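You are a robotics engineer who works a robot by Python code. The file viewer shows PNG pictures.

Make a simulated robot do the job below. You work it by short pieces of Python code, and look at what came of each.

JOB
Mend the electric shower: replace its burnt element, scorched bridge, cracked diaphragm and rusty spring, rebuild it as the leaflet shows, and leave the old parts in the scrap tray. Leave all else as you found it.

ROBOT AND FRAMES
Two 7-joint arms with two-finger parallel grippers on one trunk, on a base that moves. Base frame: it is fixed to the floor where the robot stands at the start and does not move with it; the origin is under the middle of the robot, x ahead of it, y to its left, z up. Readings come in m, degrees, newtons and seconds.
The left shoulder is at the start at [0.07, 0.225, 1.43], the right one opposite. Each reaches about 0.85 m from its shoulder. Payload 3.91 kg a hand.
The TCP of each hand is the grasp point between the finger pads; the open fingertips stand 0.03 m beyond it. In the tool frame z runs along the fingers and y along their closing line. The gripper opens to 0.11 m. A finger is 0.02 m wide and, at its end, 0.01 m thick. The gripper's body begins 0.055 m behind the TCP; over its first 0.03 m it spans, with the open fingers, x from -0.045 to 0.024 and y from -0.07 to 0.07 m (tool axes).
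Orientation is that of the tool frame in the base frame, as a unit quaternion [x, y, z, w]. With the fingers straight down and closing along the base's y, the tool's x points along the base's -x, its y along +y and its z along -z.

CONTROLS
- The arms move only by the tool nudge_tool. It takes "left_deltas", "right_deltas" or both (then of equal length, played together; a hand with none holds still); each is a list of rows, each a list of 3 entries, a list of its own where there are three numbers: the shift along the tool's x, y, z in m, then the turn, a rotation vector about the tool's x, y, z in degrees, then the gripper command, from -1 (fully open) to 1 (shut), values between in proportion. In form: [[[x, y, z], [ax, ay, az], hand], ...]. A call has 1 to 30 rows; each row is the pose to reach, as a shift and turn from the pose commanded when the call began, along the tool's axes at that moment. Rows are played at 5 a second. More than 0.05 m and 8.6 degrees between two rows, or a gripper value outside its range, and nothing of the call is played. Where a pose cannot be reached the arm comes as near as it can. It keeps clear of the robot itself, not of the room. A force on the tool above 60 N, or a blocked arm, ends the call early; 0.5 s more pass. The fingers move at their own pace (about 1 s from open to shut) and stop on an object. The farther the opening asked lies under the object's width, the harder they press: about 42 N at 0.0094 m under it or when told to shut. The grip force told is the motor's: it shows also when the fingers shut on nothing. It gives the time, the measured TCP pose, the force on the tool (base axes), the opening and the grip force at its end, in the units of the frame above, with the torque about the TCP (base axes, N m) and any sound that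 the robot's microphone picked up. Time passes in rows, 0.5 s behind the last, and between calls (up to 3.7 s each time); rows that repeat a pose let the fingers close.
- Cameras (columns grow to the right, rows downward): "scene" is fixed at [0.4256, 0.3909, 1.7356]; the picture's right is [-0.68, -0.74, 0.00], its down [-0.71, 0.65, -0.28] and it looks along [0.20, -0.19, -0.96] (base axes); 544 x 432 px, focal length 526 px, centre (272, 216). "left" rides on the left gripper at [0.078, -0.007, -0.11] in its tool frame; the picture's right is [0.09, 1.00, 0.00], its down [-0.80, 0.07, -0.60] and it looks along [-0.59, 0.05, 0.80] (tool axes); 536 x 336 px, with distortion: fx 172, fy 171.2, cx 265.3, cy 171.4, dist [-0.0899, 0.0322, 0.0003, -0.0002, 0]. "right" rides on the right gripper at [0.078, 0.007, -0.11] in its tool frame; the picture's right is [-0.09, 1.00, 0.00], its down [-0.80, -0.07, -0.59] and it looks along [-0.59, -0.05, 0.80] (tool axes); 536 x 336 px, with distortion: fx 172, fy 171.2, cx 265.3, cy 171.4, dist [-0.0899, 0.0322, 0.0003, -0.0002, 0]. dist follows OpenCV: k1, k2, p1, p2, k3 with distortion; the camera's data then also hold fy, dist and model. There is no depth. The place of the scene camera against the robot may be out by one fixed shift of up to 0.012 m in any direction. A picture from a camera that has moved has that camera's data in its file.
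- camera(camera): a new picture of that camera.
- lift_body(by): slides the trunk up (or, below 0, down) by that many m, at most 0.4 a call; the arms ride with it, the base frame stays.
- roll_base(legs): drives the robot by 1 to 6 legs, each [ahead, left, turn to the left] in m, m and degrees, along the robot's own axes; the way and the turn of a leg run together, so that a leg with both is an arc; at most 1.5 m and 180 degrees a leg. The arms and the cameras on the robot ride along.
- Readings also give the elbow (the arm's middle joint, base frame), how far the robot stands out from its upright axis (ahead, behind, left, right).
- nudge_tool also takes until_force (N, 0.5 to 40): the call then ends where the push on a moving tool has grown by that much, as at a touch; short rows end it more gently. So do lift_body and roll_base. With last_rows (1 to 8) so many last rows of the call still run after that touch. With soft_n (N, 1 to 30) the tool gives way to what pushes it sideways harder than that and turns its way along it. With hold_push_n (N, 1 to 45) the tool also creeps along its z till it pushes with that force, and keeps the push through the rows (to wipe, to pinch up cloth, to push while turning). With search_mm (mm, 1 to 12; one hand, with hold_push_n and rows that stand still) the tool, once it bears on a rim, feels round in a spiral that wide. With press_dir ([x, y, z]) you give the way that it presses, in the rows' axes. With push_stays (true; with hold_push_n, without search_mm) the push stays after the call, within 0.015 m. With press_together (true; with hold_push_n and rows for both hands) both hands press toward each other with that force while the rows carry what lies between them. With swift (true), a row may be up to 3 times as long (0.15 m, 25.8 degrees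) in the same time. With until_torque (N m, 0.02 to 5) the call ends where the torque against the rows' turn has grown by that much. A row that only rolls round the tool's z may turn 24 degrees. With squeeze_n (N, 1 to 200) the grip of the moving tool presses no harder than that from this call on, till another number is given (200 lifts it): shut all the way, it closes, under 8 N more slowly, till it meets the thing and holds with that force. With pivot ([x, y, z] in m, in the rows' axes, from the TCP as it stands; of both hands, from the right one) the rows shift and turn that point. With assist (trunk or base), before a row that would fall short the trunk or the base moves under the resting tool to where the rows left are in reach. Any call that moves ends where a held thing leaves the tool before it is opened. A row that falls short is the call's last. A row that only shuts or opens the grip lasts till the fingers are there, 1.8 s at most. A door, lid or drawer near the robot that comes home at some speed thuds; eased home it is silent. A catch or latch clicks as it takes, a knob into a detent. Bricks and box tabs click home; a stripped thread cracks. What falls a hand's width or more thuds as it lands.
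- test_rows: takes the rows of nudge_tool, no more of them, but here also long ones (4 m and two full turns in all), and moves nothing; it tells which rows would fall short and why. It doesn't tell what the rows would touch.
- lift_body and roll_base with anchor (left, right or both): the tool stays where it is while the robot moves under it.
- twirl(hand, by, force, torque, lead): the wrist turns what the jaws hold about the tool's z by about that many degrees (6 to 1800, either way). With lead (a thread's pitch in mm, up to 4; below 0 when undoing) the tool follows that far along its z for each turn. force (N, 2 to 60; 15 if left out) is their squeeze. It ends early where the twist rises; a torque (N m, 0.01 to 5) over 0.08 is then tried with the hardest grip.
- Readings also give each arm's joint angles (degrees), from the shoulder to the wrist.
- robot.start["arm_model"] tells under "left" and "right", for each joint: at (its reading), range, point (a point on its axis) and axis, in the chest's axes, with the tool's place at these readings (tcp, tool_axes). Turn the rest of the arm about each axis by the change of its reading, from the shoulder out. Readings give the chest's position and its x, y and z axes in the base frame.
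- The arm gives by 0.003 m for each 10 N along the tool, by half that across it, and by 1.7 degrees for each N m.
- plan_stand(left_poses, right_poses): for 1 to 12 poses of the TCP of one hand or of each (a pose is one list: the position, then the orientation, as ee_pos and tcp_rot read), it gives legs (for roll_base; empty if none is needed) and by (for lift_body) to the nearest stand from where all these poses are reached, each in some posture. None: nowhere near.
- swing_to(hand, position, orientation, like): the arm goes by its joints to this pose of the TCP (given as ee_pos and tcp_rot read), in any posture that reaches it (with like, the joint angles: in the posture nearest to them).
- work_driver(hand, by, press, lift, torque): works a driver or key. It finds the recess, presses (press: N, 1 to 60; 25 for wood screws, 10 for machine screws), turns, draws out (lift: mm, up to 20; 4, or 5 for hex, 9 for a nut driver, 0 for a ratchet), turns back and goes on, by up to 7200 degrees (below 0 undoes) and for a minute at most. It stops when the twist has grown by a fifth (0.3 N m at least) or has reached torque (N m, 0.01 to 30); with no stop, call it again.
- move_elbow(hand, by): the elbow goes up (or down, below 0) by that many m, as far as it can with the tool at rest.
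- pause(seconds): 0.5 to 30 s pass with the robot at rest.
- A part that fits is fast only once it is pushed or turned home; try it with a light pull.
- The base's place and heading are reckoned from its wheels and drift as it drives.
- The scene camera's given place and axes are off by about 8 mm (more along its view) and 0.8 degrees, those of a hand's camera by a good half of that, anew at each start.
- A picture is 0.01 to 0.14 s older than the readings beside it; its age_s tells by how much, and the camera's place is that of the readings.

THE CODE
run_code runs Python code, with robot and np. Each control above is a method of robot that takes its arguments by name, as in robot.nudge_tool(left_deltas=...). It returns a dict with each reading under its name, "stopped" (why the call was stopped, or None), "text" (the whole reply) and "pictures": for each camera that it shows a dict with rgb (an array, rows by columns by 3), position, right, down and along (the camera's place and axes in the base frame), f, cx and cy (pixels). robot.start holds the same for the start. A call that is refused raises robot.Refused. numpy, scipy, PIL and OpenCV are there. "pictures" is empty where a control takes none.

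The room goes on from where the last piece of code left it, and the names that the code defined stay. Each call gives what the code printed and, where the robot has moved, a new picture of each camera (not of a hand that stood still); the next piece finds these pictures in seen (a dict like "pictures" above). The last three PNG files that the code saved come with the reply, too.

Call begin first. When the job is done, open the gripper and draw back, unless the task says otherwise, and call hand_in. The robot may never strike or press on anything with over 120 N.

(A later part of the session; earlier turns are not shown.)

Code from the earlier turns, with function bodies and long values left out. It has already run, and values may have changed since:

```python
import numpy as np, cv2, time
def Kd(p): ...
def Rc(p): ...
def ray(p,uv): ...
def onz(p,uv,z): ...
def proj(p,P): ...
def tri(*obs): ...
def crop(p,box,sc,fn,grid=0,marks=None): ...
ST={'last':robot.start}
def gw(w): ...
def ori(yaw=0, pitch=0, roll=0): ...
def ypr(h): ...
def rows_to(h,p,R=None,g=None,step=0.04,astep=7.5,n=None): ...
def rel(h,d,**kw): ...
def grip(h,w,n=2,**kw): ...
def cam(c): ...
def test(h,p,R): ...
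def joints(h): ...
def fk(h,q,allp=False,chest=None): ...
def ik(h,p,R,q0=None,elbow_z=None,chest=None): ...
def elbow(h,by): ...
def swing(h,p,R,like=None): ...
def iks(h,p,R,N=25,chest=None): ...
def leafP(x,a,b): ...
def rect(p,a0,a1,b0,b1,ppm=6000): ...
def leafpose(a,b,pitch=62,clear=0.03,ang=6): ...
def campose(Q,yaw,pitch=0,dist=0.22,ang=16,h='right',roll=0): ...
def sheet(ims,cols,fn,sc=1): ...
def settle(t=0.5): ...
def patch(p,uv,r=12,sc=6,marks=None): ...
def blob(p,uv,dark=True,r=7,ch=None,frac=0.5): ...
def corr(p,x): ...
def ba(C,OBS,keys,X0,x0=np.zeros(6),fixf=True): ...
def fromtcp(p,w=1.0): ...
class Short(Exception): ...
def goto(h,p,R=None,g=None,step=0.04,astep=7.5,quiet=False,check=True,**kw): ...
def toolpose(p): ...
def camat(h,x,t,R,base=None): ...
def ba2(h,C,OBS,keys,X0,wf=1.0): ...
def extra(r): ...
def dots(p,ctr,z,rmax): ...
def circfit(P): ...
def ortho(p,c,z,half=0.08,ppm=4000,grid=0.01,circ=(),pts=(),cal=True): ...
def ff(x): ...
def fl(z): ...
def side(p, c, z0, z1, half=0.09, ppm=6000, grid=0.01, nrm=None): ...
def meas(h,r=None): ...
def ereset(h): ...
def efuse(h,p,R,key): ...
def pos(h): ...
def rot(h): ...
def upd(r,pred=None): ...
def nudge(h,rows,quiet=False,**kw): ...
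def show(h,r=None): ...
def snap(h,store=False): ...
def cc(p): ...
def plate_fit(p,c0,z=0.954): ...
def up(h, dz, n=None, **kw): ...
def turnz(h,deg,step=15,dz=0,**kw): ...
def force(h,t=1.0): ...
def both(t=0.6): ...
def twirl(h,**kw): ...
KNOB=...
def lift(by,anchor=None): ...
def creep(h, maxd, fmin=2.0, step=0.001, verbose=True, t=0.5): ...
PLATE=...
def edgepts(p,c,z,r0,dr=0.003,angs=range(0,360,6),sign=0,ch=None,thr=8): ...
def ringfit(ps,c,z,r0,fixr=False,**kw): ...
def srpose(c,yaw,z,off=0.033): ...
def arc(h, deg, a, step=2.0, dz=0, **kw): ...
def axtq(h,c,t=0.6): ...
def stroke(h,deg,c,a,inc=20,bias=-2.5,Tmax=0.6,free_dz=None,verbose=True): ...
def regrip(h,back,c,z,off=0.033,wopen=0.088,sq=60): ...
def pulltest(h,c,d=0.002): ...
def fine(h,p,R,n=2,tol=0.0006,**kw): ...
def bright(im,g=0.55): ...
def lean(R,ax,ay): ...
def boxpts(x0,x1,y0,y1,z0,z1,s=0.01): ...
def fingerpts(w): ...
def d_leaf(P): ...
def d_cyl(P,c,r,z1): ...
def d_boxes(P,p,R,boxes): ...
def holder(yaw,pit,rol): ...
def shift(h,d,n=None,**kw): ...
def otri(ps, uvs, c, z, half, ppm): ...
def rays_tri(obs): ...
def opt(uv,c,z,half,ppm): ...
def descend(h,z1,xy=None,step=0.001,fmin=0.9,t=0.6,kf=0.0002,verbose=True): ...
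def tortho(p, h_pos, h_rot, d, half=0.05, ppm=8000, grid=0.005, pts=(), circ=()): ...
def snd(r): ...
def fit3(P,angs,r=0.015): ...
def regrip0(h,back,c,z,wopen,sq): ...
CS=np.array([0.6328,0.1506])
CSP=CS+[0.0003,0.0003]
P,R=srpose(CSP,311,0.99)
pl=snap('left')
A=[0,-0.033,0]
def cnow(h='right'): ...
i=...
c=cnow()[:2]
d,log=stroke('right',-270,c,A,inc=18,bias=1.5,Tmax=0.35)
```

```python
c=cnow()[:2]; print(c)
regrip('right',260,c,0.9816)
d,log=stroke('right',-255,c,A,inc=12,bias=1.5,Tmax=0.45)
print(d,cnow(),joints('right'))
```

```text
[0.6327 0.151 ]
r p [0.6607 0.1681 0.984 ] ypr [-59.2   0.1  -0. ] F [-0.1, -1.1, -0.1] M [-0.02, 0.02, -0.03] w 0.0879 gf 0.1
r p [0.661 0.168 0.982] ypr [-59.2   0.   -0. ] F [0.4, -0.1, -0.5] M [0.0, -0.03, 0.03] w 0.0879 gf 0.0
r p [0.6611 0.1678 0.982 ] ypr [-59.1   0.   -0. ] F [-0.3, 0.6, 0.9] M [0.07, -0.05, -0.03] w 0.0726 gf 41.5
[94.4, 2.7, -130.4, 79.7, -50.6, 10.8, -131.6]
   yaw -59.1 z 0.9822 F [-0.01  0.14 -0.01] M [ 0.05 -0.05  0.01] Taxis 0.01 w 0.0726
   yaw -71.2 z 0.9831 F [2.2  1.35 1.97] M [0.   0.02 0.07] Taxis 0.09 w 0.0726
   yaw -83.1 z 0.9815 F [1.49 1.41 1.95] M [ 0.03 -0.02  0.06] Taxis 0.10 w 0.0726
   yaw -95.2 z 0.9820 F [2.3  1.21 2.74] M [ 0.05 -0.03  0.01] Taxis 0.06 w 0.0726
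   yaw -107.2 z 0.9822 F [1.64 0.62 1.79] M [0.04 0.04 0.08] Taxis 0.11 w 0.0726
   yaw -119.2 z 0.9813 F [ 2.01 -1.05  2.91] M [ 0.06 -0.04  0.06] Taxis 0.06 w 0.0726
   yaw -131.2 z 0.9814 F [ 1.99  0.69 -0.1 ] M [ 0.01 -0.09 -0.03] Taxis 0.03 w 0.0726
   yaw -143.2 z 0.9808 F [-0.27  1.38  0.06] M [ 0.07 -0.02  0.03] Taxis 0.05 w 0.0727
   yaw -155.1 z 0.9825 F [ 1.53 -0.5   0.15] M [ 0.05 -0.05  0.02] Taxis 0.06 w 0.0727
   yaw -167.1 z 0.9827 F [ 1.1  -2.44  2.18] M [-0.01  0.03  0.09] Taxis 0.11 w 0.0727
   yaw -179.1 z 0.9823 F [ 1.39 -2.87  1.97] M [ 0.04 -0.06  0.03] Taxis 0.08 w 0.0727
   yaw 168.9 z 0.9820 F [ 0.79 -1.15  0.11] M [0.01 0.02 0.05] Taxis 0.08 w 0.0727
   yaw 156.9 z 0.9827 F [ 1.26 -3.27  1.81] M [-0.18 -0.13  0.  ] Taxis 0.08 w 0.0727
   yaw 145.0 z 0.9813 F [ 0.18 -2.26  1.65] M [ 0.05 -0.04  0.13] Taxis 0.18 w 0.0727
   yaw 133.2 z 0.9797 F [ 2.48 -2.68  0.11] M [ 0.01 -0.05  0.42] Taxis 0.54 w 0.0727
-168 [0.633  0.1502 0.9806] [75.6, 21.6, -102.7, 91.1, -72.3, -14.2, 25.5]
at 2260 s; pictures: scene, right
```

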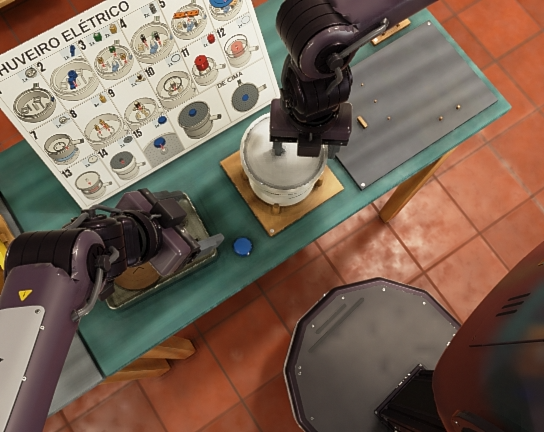

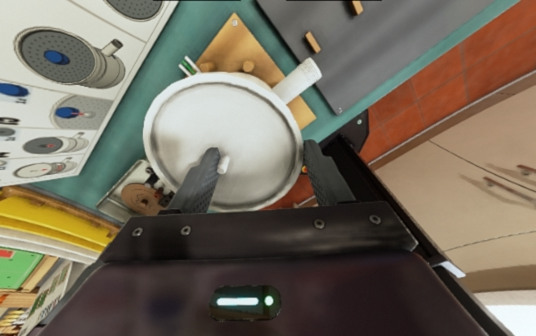

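```python
for i in range(14):
    r=arc('right',-3,A,step=1.5,quiet=True); s=snd(r)
    Ts=[axtq('right',c,0.5)[0] for k in range(2)]
    if np.mean(Ts)>0.93 or s: print(s); break
pl=snap('left')
sheet([bright(side(pl,CS,0.86,0.98,half=0.085,ppm=7000,grid=0.005),1.0)],1,'b.png')
```

```text
yaw 130.2 z 0.9811 F [ 1.42 -2.69  2.03] M [-0.05 -0.16  0.54] Taxis 0.64 w 0.0727
   yaw 130.2 z 0.9811 F [ 1.6  -2.97  2.13] M [-0.04 -0.12  0.51] Taxis 0.62 w 0.0727
   yaw 127.3 z 0.9817 F [ 2.12 -3.21 -0.45] M [-0.06 -0.18  0.61] Taxis 0.73 w 0.0727
   yaw 127.3 z 0.9817 F [ 2.54 -2.45  0.2 ] M [-0.06 -0.16  0.62] Taxis 0.73 w 0.0727
   yaw 124.5 z 0.9816 F [ 2.55 -3.96  0.44] M [-0.09 -0.22  0.66] Taxis 0.82 w 0.0727
   yaw 124.5 z 0.9816 F [ 2.45 -4.79  0.6 ] M [-0.14 -0.16  0.62] Taxis 0.80 w 0.0727
   yaw 121.6 z 0.9830 F [ 1.77 -4.33 -0.01] M [-0.11 -0.25  0.7 ] Taxis 0.85 w 0.0727
   yaw 121.6 z 0.9830 F [ 2.21 -4.33  0.06] M [-0.2  -0.21  0.68] Taxis 0.84 w 0.0727
   yaw 118.8 z 0.9820 F [ 2.35 -2.94  0.07] M [-0.08 -0.22  0.7 ] Taxis 0.82 w 0.0727
   yaw 118.8 z 0.9820 F [ 2.01 -3.44 -0.22] M [-0.11 -0.23  0.7 ] Taxis 0.83 w 0.0727
   yaw 115.9 z 0.9818 F [ 1.96 -3.76  0.25] M [-0.14 -0.08  0.81] Taxis 0.96 w 0.0727
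   yaw 115.9 z 0.9818 F [ 2.4  -3.77  0.68] M [-0.16 -0.1   0.75] Taxis 0.91 w 0.0727
[]
at 2270 s; pictures: scene, right, b.png
```

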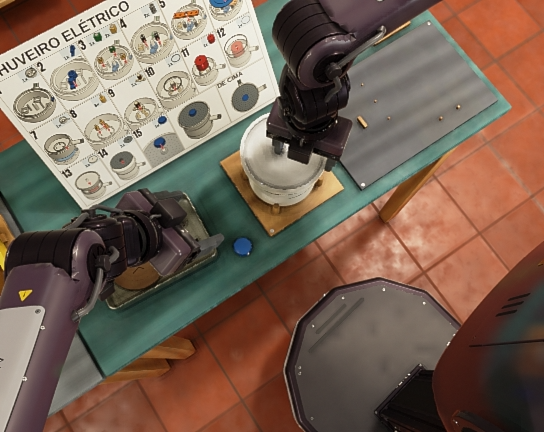

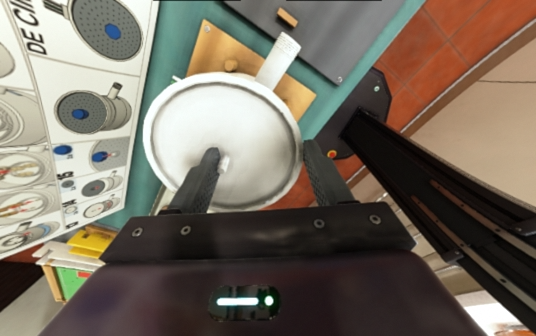

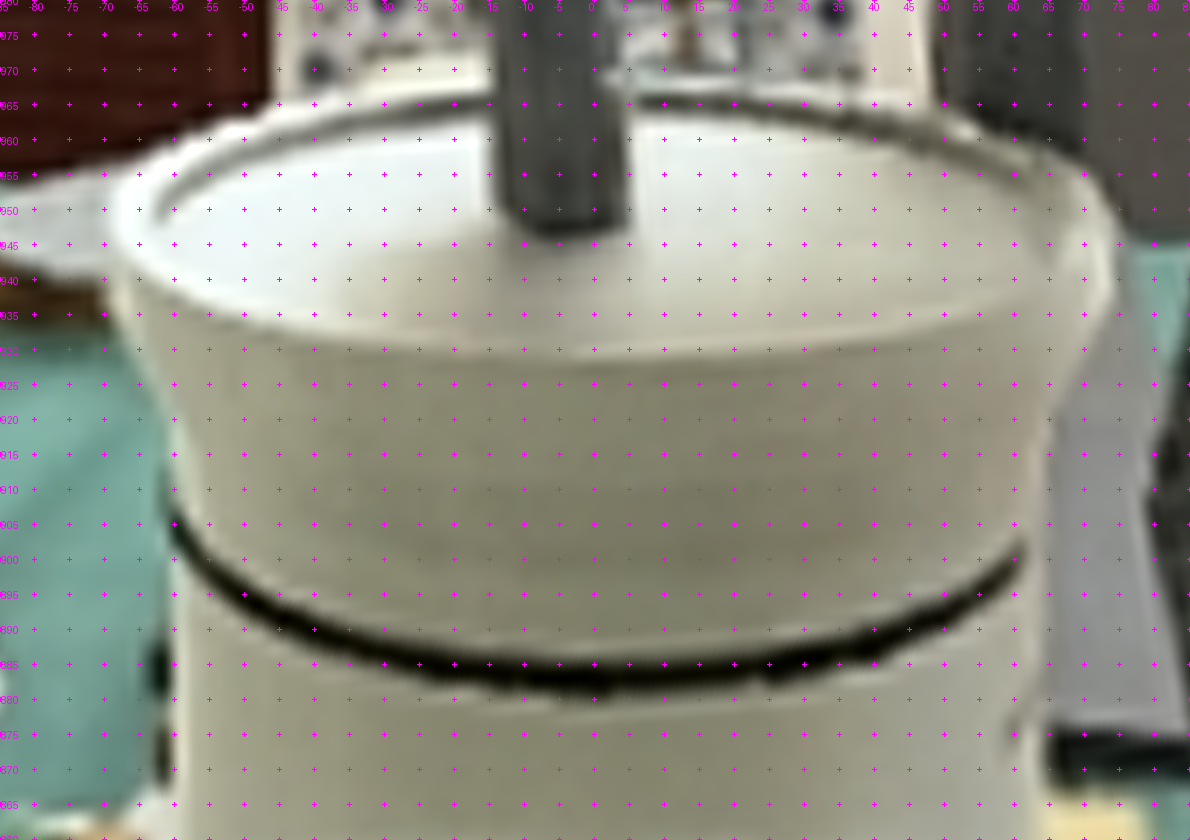

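```python
for i in range(2):
    r=arc('right',-2.5,A,step=1.25,quiet=True); s=snd(r)
    Ts=[axtq('right',c,0.5)[0] for k in range(2)]
    if np.mean(Ts)>1.0 or s: print(s); break
arc('right',1.5,A,step=1.5,quiet=True); axtq('right',c)
grip('right',0.088,n=3); ereset('right')
up('right',0.035,quiet=True)
V7=[]
for yaw in (82,172,262):
    goto('right',[0.6328,0.1506,1.02],ori(yaw),g=gw(0.1),quiet=True); settle(0.8); V7.append(snap('right'))
sheet([ortho(p,CS,0.954,half=0.08,ppm=3700) for p in V7],3,'a.png')
for z in (0.951,0.954,0.957): print(z); print(ringfit(V7,CS,z,0.0698,dr=0.003,sign=-1))
```

```text
yaw 113.4 z 0.9806 F [ 1.14 -2.44  2.  ] M [-0.12  0.03  0.57] Taxis 0.66 w 0.0723
   yaw 113.4 z 0.9806 F [ 1.67 -2.49  2.11] M [-0.14  0.02  0.59] Taxis 0.69 w 0.0723
   yaw 110.8 z 0.9806 F [ 0.58 -2.82 -0.36] M [-0.14  0.1   0.48] Taxis 0.57 w 0.0721
   yaw 110.8 z 0.9806 F [ 0.21 -2.66  0.27] M [-0.11  0.1   0.53] Taxis 0.61 w 0.0721
   yaw 110.7 z 0.9805 F [-0.8  -1.43  2.21] M [-0.17  0.23 -0.17] Taxis -0.14 w 0.0721
r p [0.6021 0.1375 0.9811] ypr [111.   -0.3   0.6] F [1.0, -1.2, -0.3] M [0.0, 0.02, -0.02] w 0.0879 gf 0.0
0.951
   ring [0.6319 0.1535 0.0709] 53 inl 42
   ring [0.6302 0.1517 0.0707] 48 inl 33
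   ring [0.6314 0.1496 0.071 ] 59 inl 53
[0.6311 0.1516 0.0709]
0.954
   ring [0.6316 0.1525 0.0699] 58 inl 56
   ring [0.6307 0.1515 0.0701] 57 inl 48
   ring [0.6315 0.1507 0.0699] 59 inl 54
[0.6312 0.1516 0.07  ]
0.957
   ring [0.6313 0.1511 0.0687] 57 inl 56
   ring [0.6319 0.151  0.069 ] 55 inl 49
   ring [0.632  0.152  0.0687] 58 inl 55
[0.6317 0.1514 0.0688]
at 2287 s; pictures: scene, right, a.png
```

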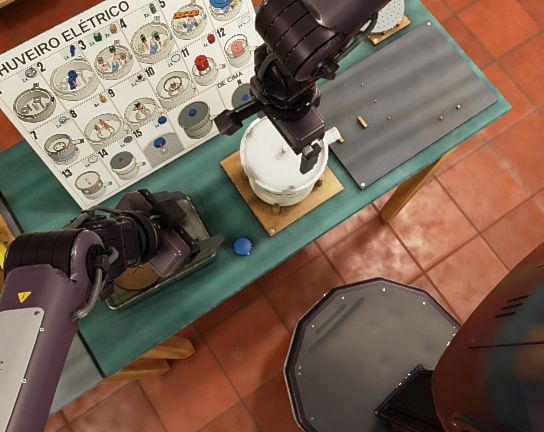

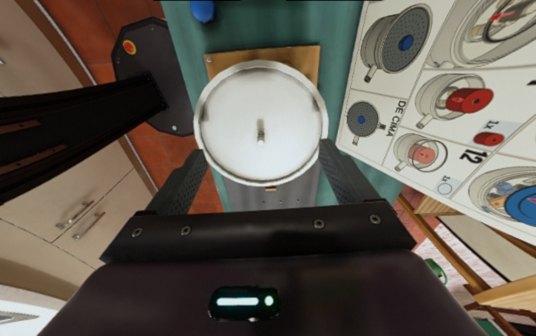

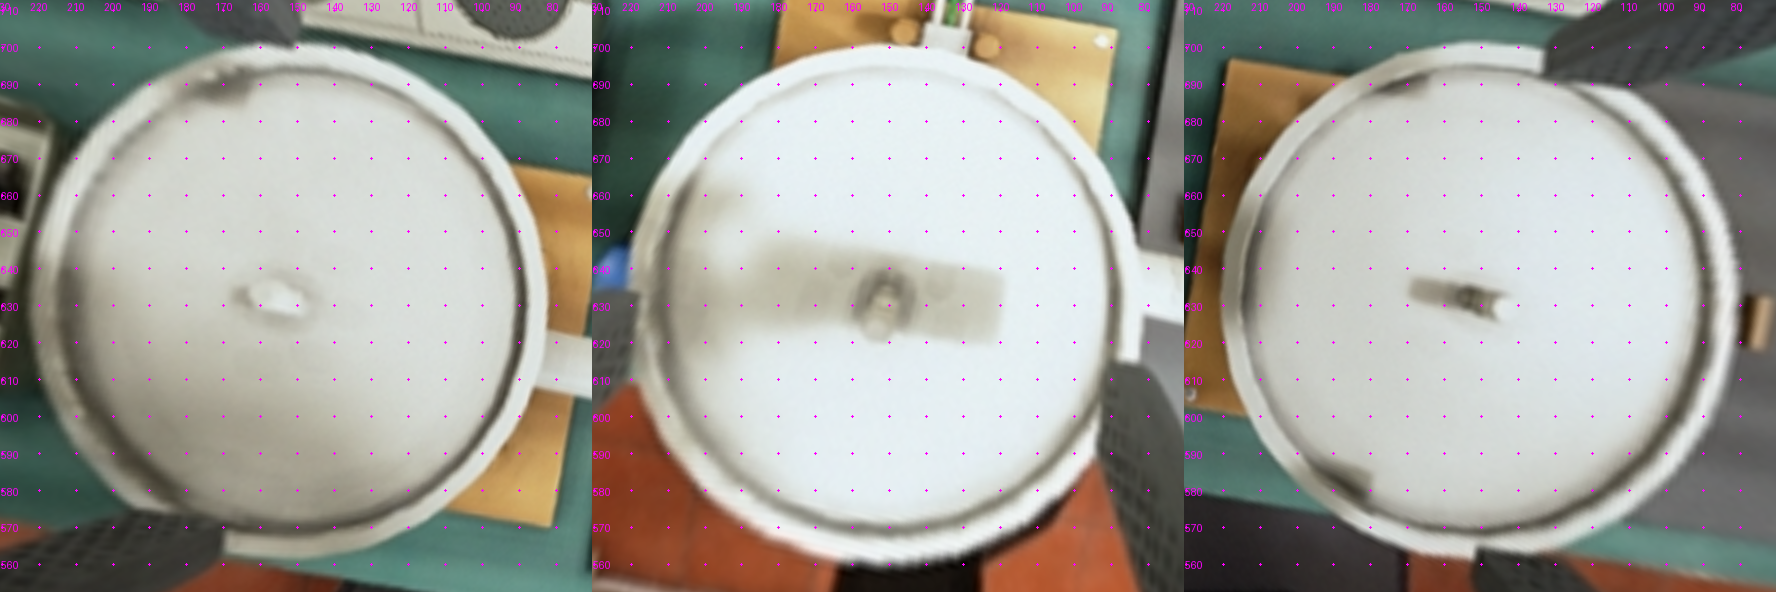

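```python
CS=np.array([0.6314,0.1515])
P,R=srpose(CS,200,0.9812)
goto('right',P+[0,0,0.03],R,g=gw(0.088),quiet=True)
fine('right',P+[0,0,0.005],R,tol=0.0004)
print(descend('right',0.978,xy=P[:2],step=0.001,fmin=1.0,verbose=False)); print(pos('right'))
up('right',0.0008,quiet=True)
grip('right',0.0,n=5,squeeze_n=200); c=cnow()[:2]
axtq('right',c); TV=[snap('right')]; TP=[(pos('right').copy(),rot('right'))]
for i in range(10):
    r=arc('right',-1.0,A,step=1.0,quiet=True); s=snd(r)
    T,F=axtq('right',c,0.5); s+=snd(ST['last'])
    TV.append(snap('right')); TP.append((pos('right').copy(),rot('right')))
    if T>0.95 or s: print(s); break
```

```text
r p [0.643  0.1207 0.9863] ypr [-160.    0.    0.] F [-0.4, 1.4, -0.4] M [0.0, -0.01, 0.01] w 0.088 gf 0.0
   check [ 1.05 -0.41  1.52]
True
[0.6429 0.1204 0.9802]
r p [0.6428 0.1206 0.981 ] ypr [-160.     0.     0.2] F [-0.1, -2.1, 2.0] M [0.01, -0.02, -0.02] w 0.072 gf 41.7
   yaw -160.0 z 0.9821 F [ 0.24 -2.6   2.49] M [ 0.02 -0.03 -0.08] Taxis -0.10 w 0.072
   yaw -160.9 z 0.9820 F [ 0.48 -0.03  0.26] M [ 0.07 -0.03  0.32] Taxis 0.33 w 0.072
   yaw -160.4 z 0.9820 F [ 2.19 -0.88 -0.09] M [ 0.02 -0.06  0.76] Taxis 0.82 w 0.072
   yaw -161.3 z 0.9811 F [ 4.1   0.43 -0.41] M [-0.02 -0.2   1.07] Taxis 1.20 w 0.0719
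[]
at 2308 s; pictures: scene, right
```

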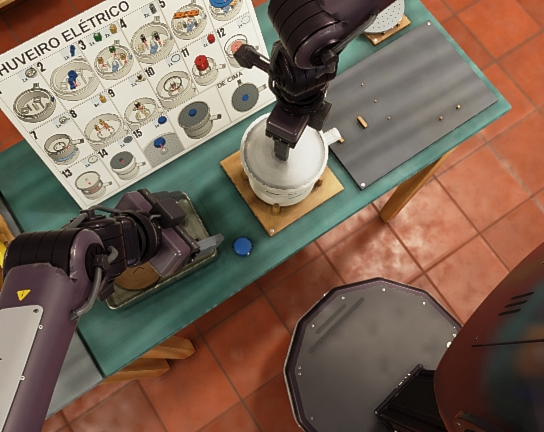

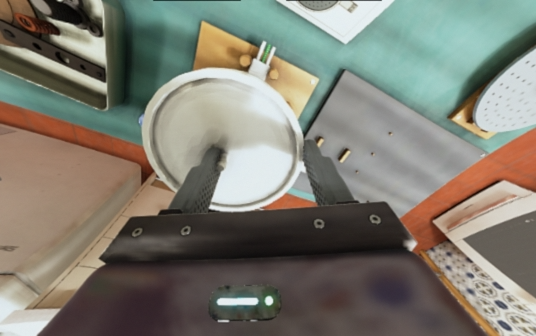

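```python
arc('right',2.3,A,step=1.2,quiet=True); axtq('right',c)
grip('right',0.088,n=3); ereset('right')
up('right',0.035,quiet=True)
V7=[]
for yaw in (262,172,82):
    goto('right',[*CS,1.02],ori(yaw),g=gw(0.1),quiet=True); settle(0.8); V7.append(snap('right'))
c7=ringfit(V7,CS,0.9545,0.0698,dr=0.003,sign=-1); print(c7)
sheet([ortho(p,CS,0.970,half=0.02,ppm=12000,grid=0.005,pts=[c7[:2]]) for p in V7],3,'b.png')
print(PLATE)
goto('right',[0.68,-0.05,1.01],ori(82),quiet=True)
goto('right',[0.72,-0.2,0.97],ori(82),g=gw(0.04),quiet=True)
lift(-0.08,'both')
cp_=np.array([0.7695,-0.226]); PV=[]
for yaw in (150,30,81):
    try:
        goto('right',[*cp_,0.92],ori(yaw),quiet=True); settle(0.8); PV.append(snap('right')); print(joints('right'))
    except Exception as e: print(e)
sheet([ortho(p,cp_,0.845,half=0.08,ppm=3700,pts=[cp_]) for p in PV],3,'a.png')
```

```text
yaw -160.8 z 0.9810 F [ 2.15 -0.88  1.48] M [-0.1  -0.19  0.07] Taxis 0.13 w 0.0719
r p [0.6421 0.1206 0.981 ] ypr [-160.9   -0.3    0.1] F [-0.4, -1.1, 1.1] M [-0.03, -0.01, 0.02] w 0.0878 gf 0.1
   ring [0.6313 0.1505 0.0698] 57 inl 53
   ring [0.6305 0.1514 0.07  ] 56 inl 50
   ring [0.6313 0.1509 0.0697] 58 inl 54
[0.6311 0.1509 0.0698]
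(array([ 0.769 , -0.2273,  0.8749]), Rotation.from_matrix(array([[-0.1551, -0.9879,  0.0002],
                            [-0.9879,  0.1551,  0.0028],
                            [-0.0028,  0.0002, -1.    ]])))
l p [0.6361 0.3425 0.9996] ypr [-89.9  34.8  -0.1] F [0.1, 0.8, -1.2] M [0.0, -0.02, 0.01] w 0.0805 gf 0.1
r p [ 0.7193 -0.1943  0.9685] ypr [82.  -0.2 -0. ] F [0.8, 0.0, -0.3] M [0.04, 0.04, 0.01] w 0.04 gf 0.1
[-0.834, 0.106]
[86.7, 35.5, -126.5, 46.4, -58.2, 23.0, -41.2]
[74.6, 37.1, -91.8, 37.1, -72.9, 1.6, 60.3]
[78.3, 36.4, -102.8, 38.4, -70.0, 9.4, 13.8]
at 2341 s; pictures: scene, right, b.png, a.png
```

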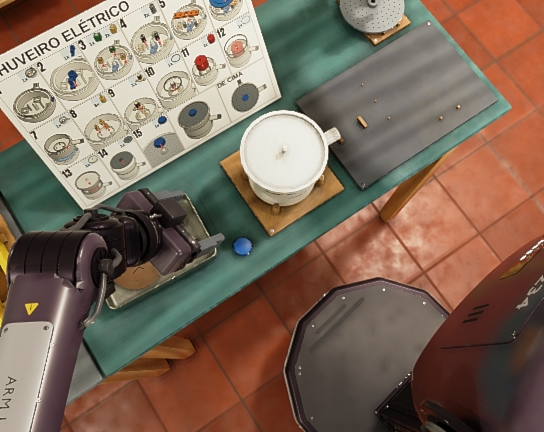

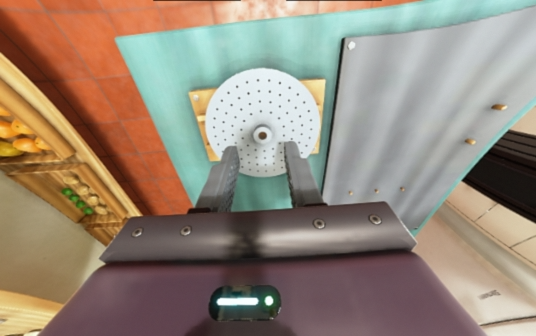

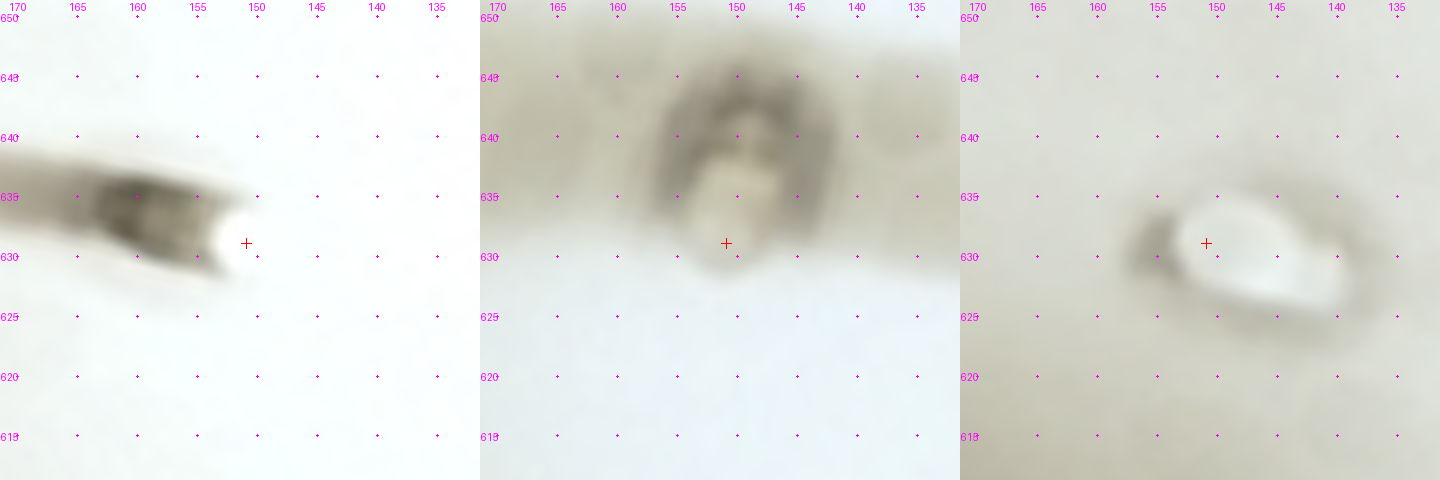

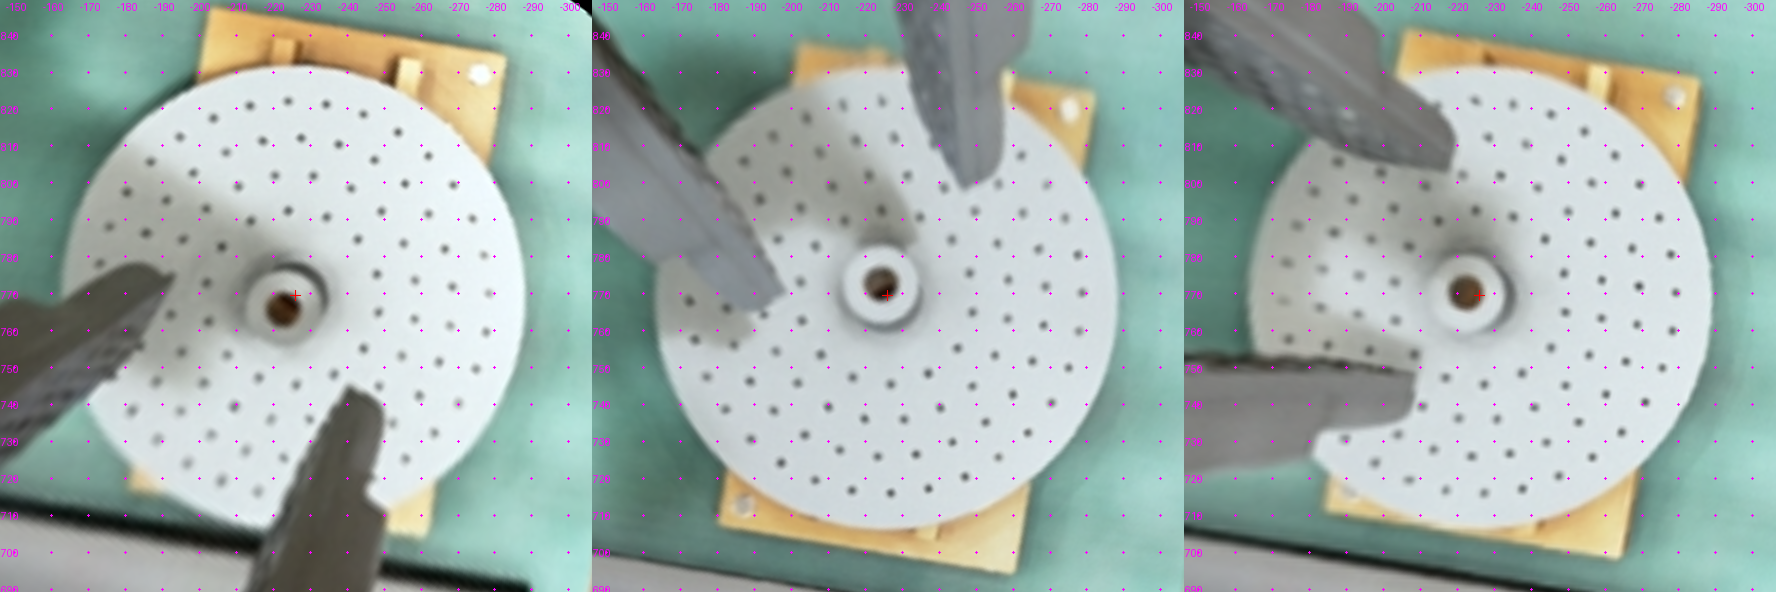

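```python
c8=ringfit(PV,cp_,0.845,0.0625,dr=0.003,sign=-1); print(c8)
X,e=otri(PV,[(284,309),(881-592,285),(1466-1184,293)],cp_,0.845,0.08,3700); print(X,e)
cp2=c8[:2]
goto('right',[*cp2,0.895],ori(81),g=gw(0.032),quiet=True)
fine('right',[*cp2,0.881],ori(81),tol=0.0004)
print(descend('right',0.871,xy=cp2,step=0.001,fmin=1.0,verbose=False)); print(pos('right'))
up('right',0.0016,quiet=True)
grip('right',0.0,n=5,squeeze_n=30); force('right'); PGp=pos('right').copy()
up('right',0.006,quiet=True); force('right')
up('right',0.03,quiet=True); settle(0.6)
p=snap('right'); P=pos('right'); R=rot('right'); dp=0.031
sheet([tortho(p,P,R,dp,half=0.075,ppm=5500,grid=0.01,circ=[(0,0,0.0626)])],1,'a.png')
c=ringfit([p],P[:2],P[2]-dp,0.0626,dr=0.003,sign=-1); print('offset',R.inv().apply([c[0]-P[0],c[1]-P[1],0]))
```

```text
ring [ 0.769  -0.2252  0.0628] 54 inl 48
   ring [ 0.769  -0.2256  0.0627] 52 inl 47
   ring [ 0.7692 -0.2261  0.0627] 53 inl 47
[ 0.7691 -0.2256  0.0627]
[ 0.7691 -0.2255  0.8531] [0.0004 0.0001 0.0004]
r p [ 0.7691 -0.2256  0.8809] ypr [81. -0.  0.] F [0.3, 0.6, -0.4] M [0.01, -0.01, 0.01] w 0.0313 gf 0.2
   check [-0.1  -0.23  1.68]
True
[ 0.7693 -0.2257  0.8743]
r p [ 0.769  -0.2258  0.8755] ypr [80.9 -0.1  0.1] F [0.2, 0.1, -0.5] M [0.0, -0.03, -0.02] w 0.0191 gf 27.3
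   mean F [0.2, 0.06, 0.22] M [-0.03, -0.01, 0.01]
   mean F [-0.08, 0.1, -0.5] M [0.03, -0.02, 0.01]
   ring [ 0.7692 -0.2249  0.063 ] 43 inl 40
offset [-0.0002  0.0002  0.    ]
at 2362 s; pictures: scene, right, a.png
```

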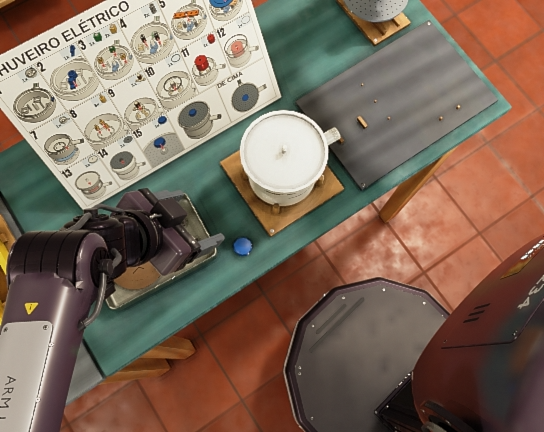

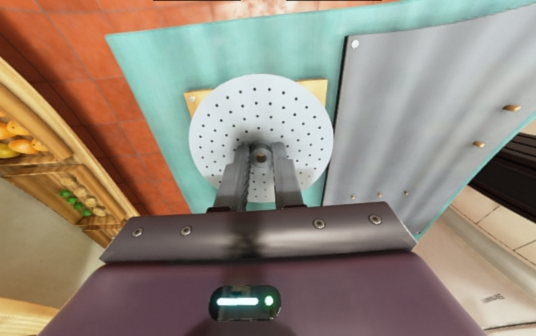

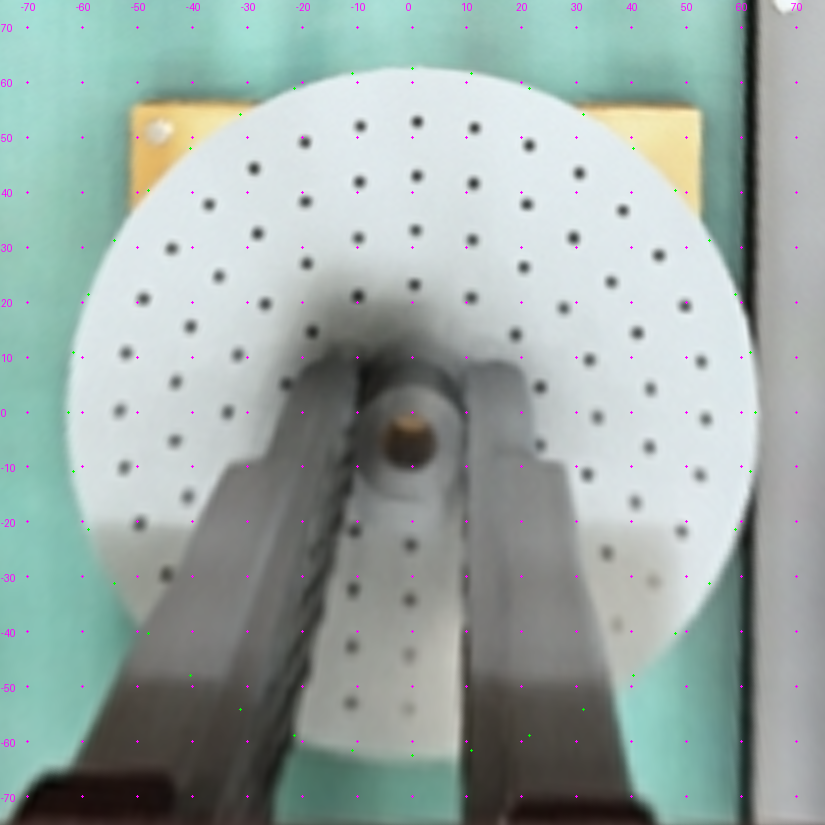

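```python
goto('right',[0.70,-0.17,0.97],ori(82),quiet=True)
lift(0.08,'both')
goto('right',[0.66,-0.05,1.03],ori(82),quiet=True)
CS=np.array([0.6312,0.1508])
goto('right',[*CS,1.03],ori(82),quiet=True)
fine('right',[*CS,1.012],ori(82),tol=0.0003,n=3); force('right')
pl=snap('left'); p=snap('right')
sheet([bright(side(pl,CS,0.91,1.0,half=0.085,ppm=7000,grid=0.005),1.0)],1,'b.png')
```

```text
l p [0.6357 0.3404 0.999 ] ypr [-89.9  34.8  -0.1] F [-0.4, 0.5, 0.0] M [-0.01, -0.01, -0.03] w 0.0805 gf 0.0
r p [ 0.6996 -0.169   0.9694] ypr [82.1 -0.1 -0.1] F [0.0, 0.4, -0.2] M [0.01, 0.0, -0.02] w 0.0191 gf 26.3
[-0.914, 0.026]
r p [0.6337 0.1505 1.0132] ypr [82.   0.  -0.1] F [0.9, -0.2, -1.1] M [0.06, -0.01, -0.01] w 0.0191 gf 26.8
   mean F [-0.04, -0.04, -0.67] M [0.03, 0.0, 0.06]
at 2374 s; pictures: scene, right, b.png
```

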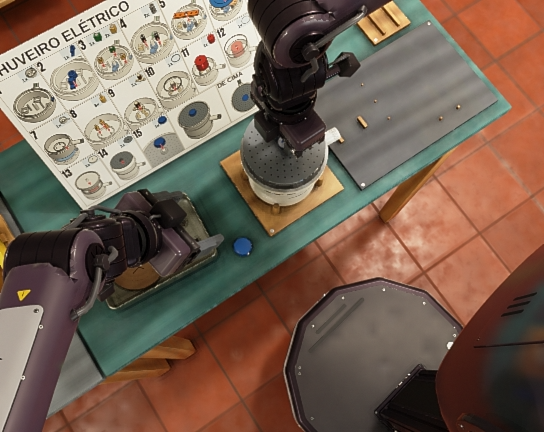

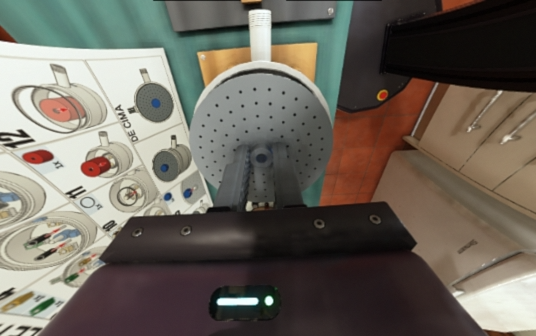

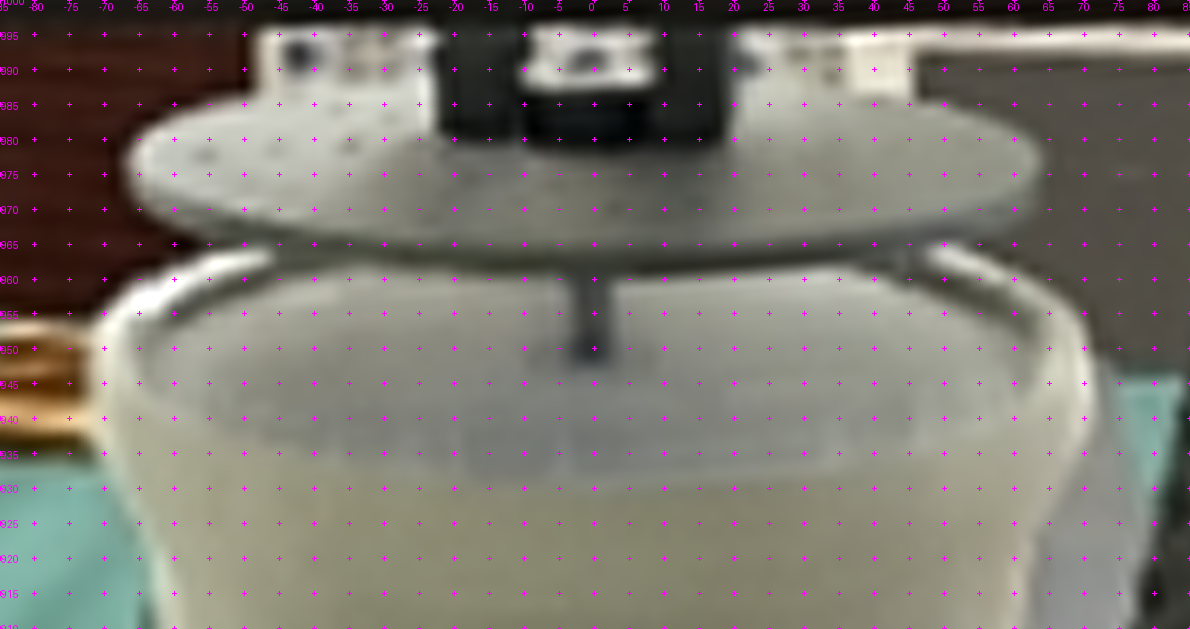

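```python
print(pos('right'))
shift('right',[-0.001,0,0],quiet=True); ereset('right')
for i in range(3):
    up('right',-0.001,quiet=True); print(pos('right'),ST['last']['right_ee_pos'])
pl=snap('left')
sheet([bright(side(pl,CS,0.91,1.0,half=0.085,ppm=7000,grid=0.005),1.0)],1,'a.png')
print(descend('right',0.982,xy=CS+[0.0002,0],step=0.0012,fmin=1.0))
pl=snap('left'); p=snap('right')
sheet([bright(side(pl,CS,0.91,1.0,half=0.085,ppm=7000,grid=0.005),1.0)],1,'b.png')
```

```text
[0.6331 0.1503 1.0122]
[0.6315 0.1518 1.0105] [0.6319, 0.152, 1.01]
[0.6313 0.1514 1.0096] [0.6308, 0.1508, 1.0097]
[0.6309 0.1511 1.0088] [0.6298, 0.1502, 1.0094]
   [0.6313 0.1509 1.0078] [-0.23 -0.27 -0.47] [-0.01, -0.03, 0.02]
   [0.6311 0.1512 1.0063] [ 0.24  0.23 -0.81] [0.02, 0.02, 0.03]
   [0.6312 0.151  1.0051] [-0.08  0.13 -0.67] [0.0, 0.0, 0.03]
   [0.6311 0.1509 1.0043] [ 0.26  0.21 -0.29] [0.03, -0.02, 0.03]
   [0.6315 0.1509 1.0032] [ 0.26 -0.36 -0.5 ] [0.03, 0.01, -0.02]
   [0.6315 0.151  1.0019] [-0.06 -0.07 -0.47] [0.03, 0.03, 0.03]
   [0.6317 0.151  1.0005] [ 0.28 -0.16 -0.8 ] [0.0, -0.04, 0.02]
   [0.6317 0.1509 0.9993] [ 0.33  0.22 -0.36] [0.02, -0.01, 0.02]
   [0.6316 0.1509 0.9981] [ 0.24 -0.09 -0.45] [0.03, 0.0, 0.02]
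   [0.6315 0.1508 0.9972] [-0.15 -0.03 -0.41] [-0.05, 0.01, -0.01]
   [0.6315 0.1509 0.9957] [ 0.14  0.24 -0.71] [0.02, -0.03, -0.02]
   [0.6315 0.1509 0.9945] [ 0.24  0.52 -0.62] [0.01, 0.0, 0.01]
   [0.6314 0.1508 0.9933] [-0.21 -0.14 -0.64] [-0.03, 0.04, -0.04]
   [0.6312 0.1507 0.9923] [ 0.06  0.   -0.65] [0.03, 0.0, 0.02]
   [0.6313 0.1509 0.991 ] [-0.09 -0.07 -0.48] [0.01, 0.01, -0.02]
   [0.6312 0.1508 0.9896] [-0.23 -0.08 -0.27] [-0.02, 0.02, 0.03]
   [0.6313 0.1508 0.9886] [ 0.86  0.35 -0.53] [0.03, -0.02, -0.03]
   [0.6317 0.151  0.9875] [ 0.2  -0.31 -0.21] [-0.03, -0.01, -0.02]
   [0.6314 0.1509 0.9861] [ 0.65 -1.13 -0.47] [-0.04, -0.04, 0.01]
   [0.6314 0.1507 0.9849] [ 0.13 -0.78  0.85] [-0.02, 0.12, 0.06]
   [0.6314 0.1507 0.9838] [0.04 0.25 4.72] [0.02, 0.02, -0.01]
   check [ 0.18 -0.03  4.15]
True
at 2401 s; pictures: scene, right, a.png, b.png
```

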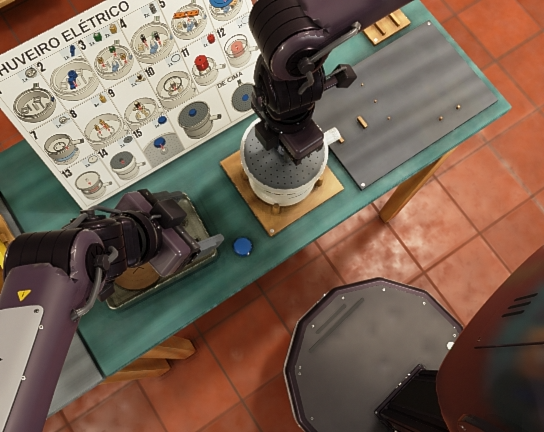

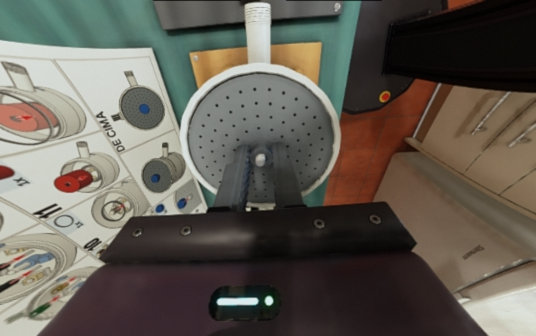

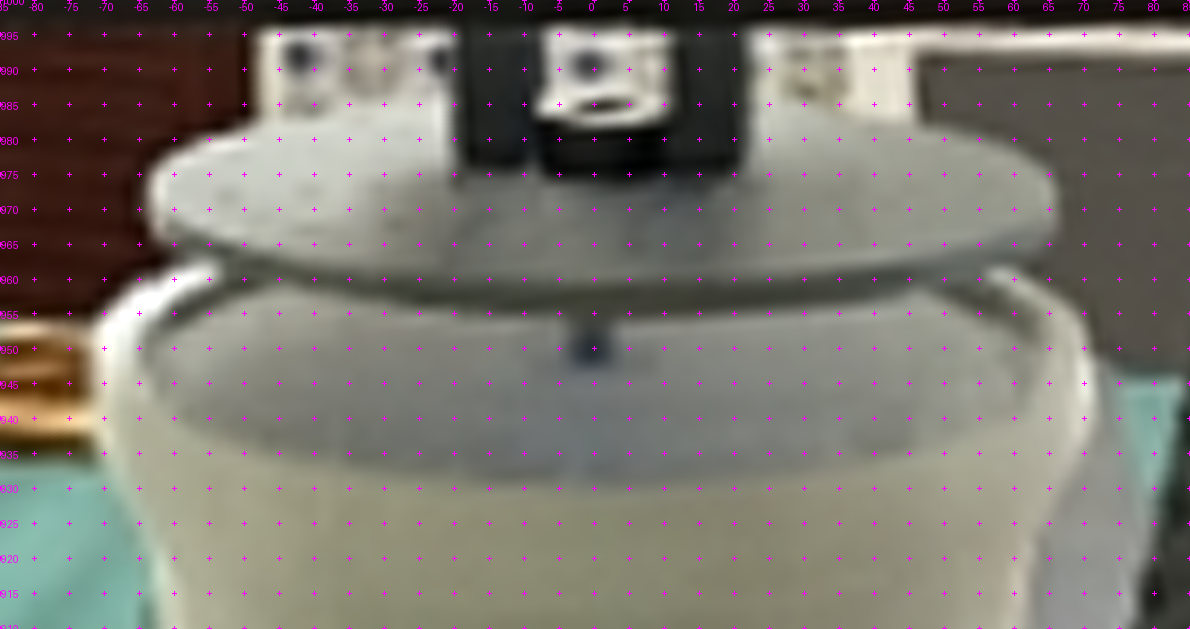

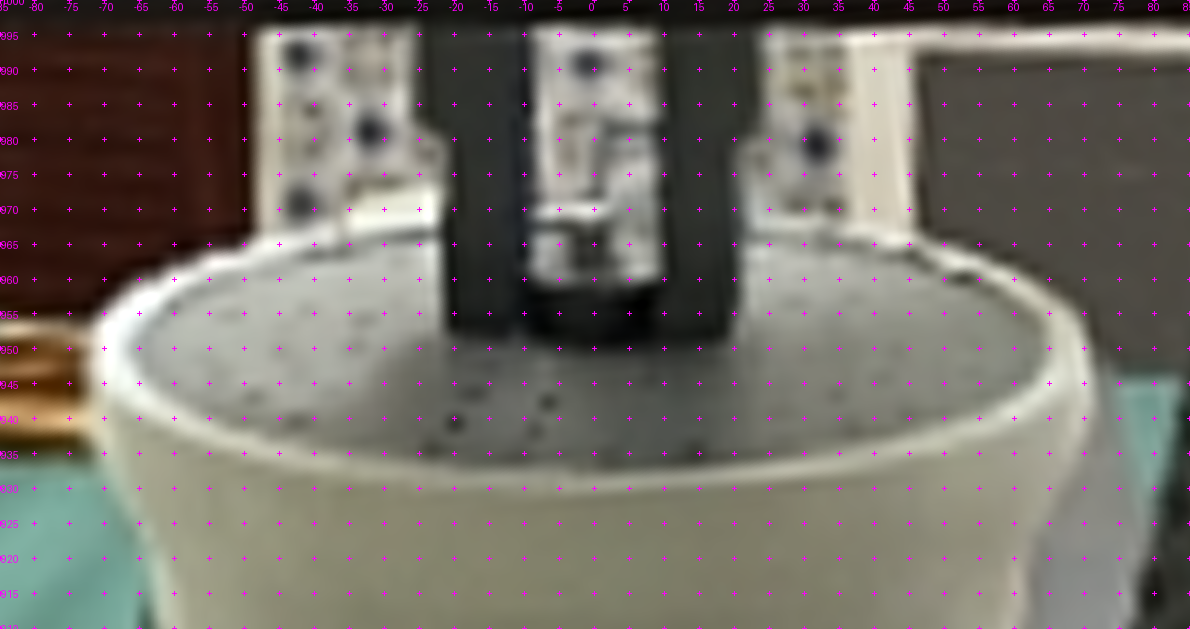

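```python
up('right',0.0012,quiet=True)
grip('right',0.032,n=3); ereset('right')
up('right',0.03,quiet=True)
V8=[]
for yaw in (172,262,130):
    goto('right',[*CS,1.02],ori(yaw),g=gw(0.1),quiet=True); settle(0.8); V8.append(snap('right'))
c8=ringfit(V8,CS,0.9545,0.0698,dr=0.003,sign=-1); print(c8)
sheet([ortho(p,CS,0.9545,half=0.08,ppm=3700) for p in V8],3,'a.png')
sheet([ortho(p,CS,0.969,half=0.02,ppm=12000,grid=0.005,pts=[c8[:2]]) for p in V8],3,'b.png')
goto('right',[0.63,0.0,1.03],ori(90),quiet=True)
goto('right',[0.63,-0.05,1.01],ori(90,35),quiet=True); print(joints('right'))
print(KNOB[0]); 
for P in ([0.5855,0.2895,0.93],[0.5855,0.2895,0.85],[0.631,0.151,1.02],[0.631,0.151,0.985]): test('left',P,ori(-99))
```

```text
r p [0.6314 0.1509 0.9849] ypr [82.1  0.  -0.2] F [0.7, -0.6, 0.1] M [-0.04, 0.01, 0.0] w 0.0318 gf 0.0
   ring [0.6309 0.1516 0.0701] 55 inl 52
   ring [0.6318 0.1506 0.0701] 59 inl 52
   ring [0.6313 0.1518 0.0699] 58 inl 49
[0.6313 0.1513 0.07  ]
[71.1, 64.2, -99.6, 94.0, -46.7, 21.2, 29.8]
[0.5858 0.2895 0.8501]
every row is in reach
every row is in reach
every row is in reach
every row is in reach
at 2420 s; pictures: scene, right, a.png, b.png
```

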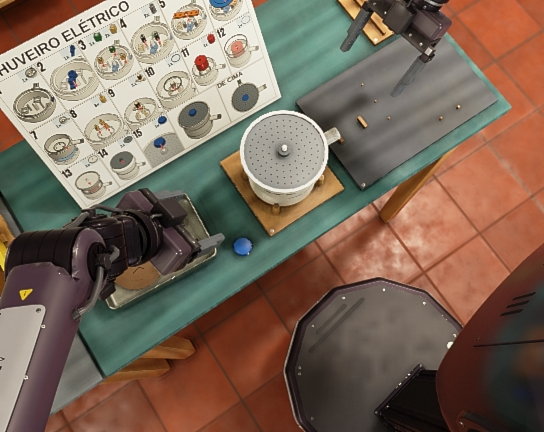

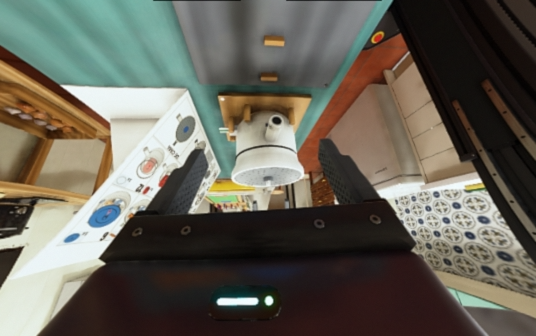

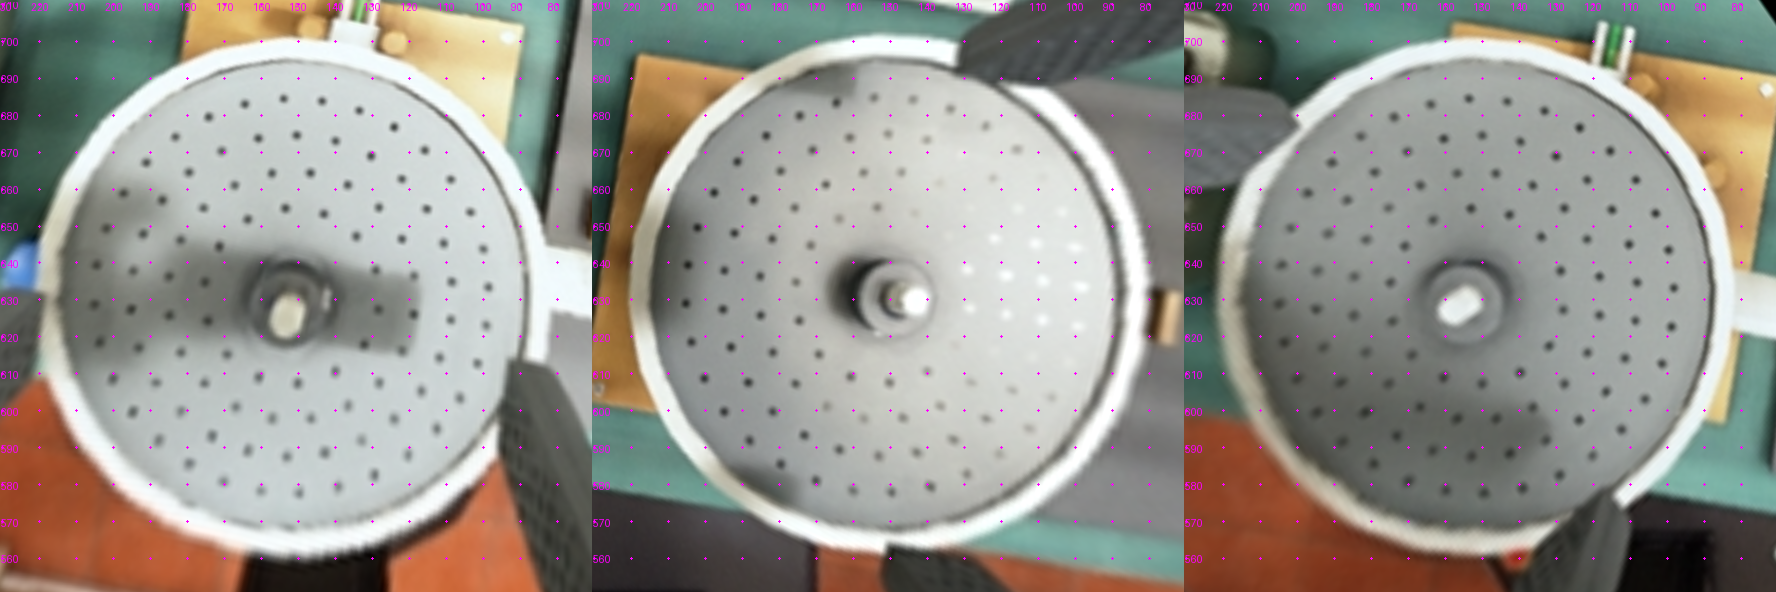

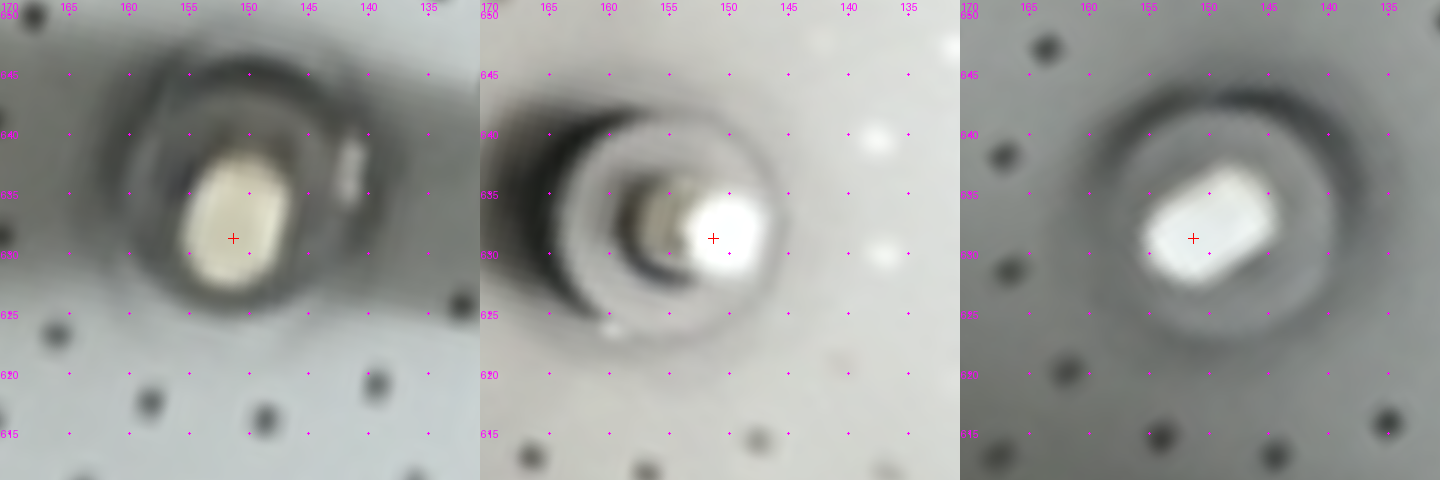

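```python
CS=np.array([0.6313,0.1513])
ck=np.array([0.5857,0.2895]); KV=[]
goto('left',[0.60,0.32,1.0],ori(-99),g=gw(0.048),quiet=True)
goto('left',[*ck,0.985],ori(-99),quiet=True); settle(0.8); KV.append(snap('left'))
goto('left',[*ck,0.92],ori(-99),step=0.02,quiet=True,until_force=8); settle(0.8); KV.append(snap('left'))
fine('left',[*ck,0.875],ori(-99),until_force=8); settle(0.8); KV.append(snap('left'))
sheet([ortho(p,ck,0.834,half=0.03,ppm=10000,grid=0.005,circ=[(*ck,0.0155)]) for p in KV],3,'a.png')
```

```text
l p [0.5858 0.2893 0.8751] ypr [-99.   0.  -0.] F [-0.4, 0.2, -0.1] M [0.01, -0.01, 0.0] w 0.0485 gf 0.1
at 2433 s; pictures: scene, left, a.png
```

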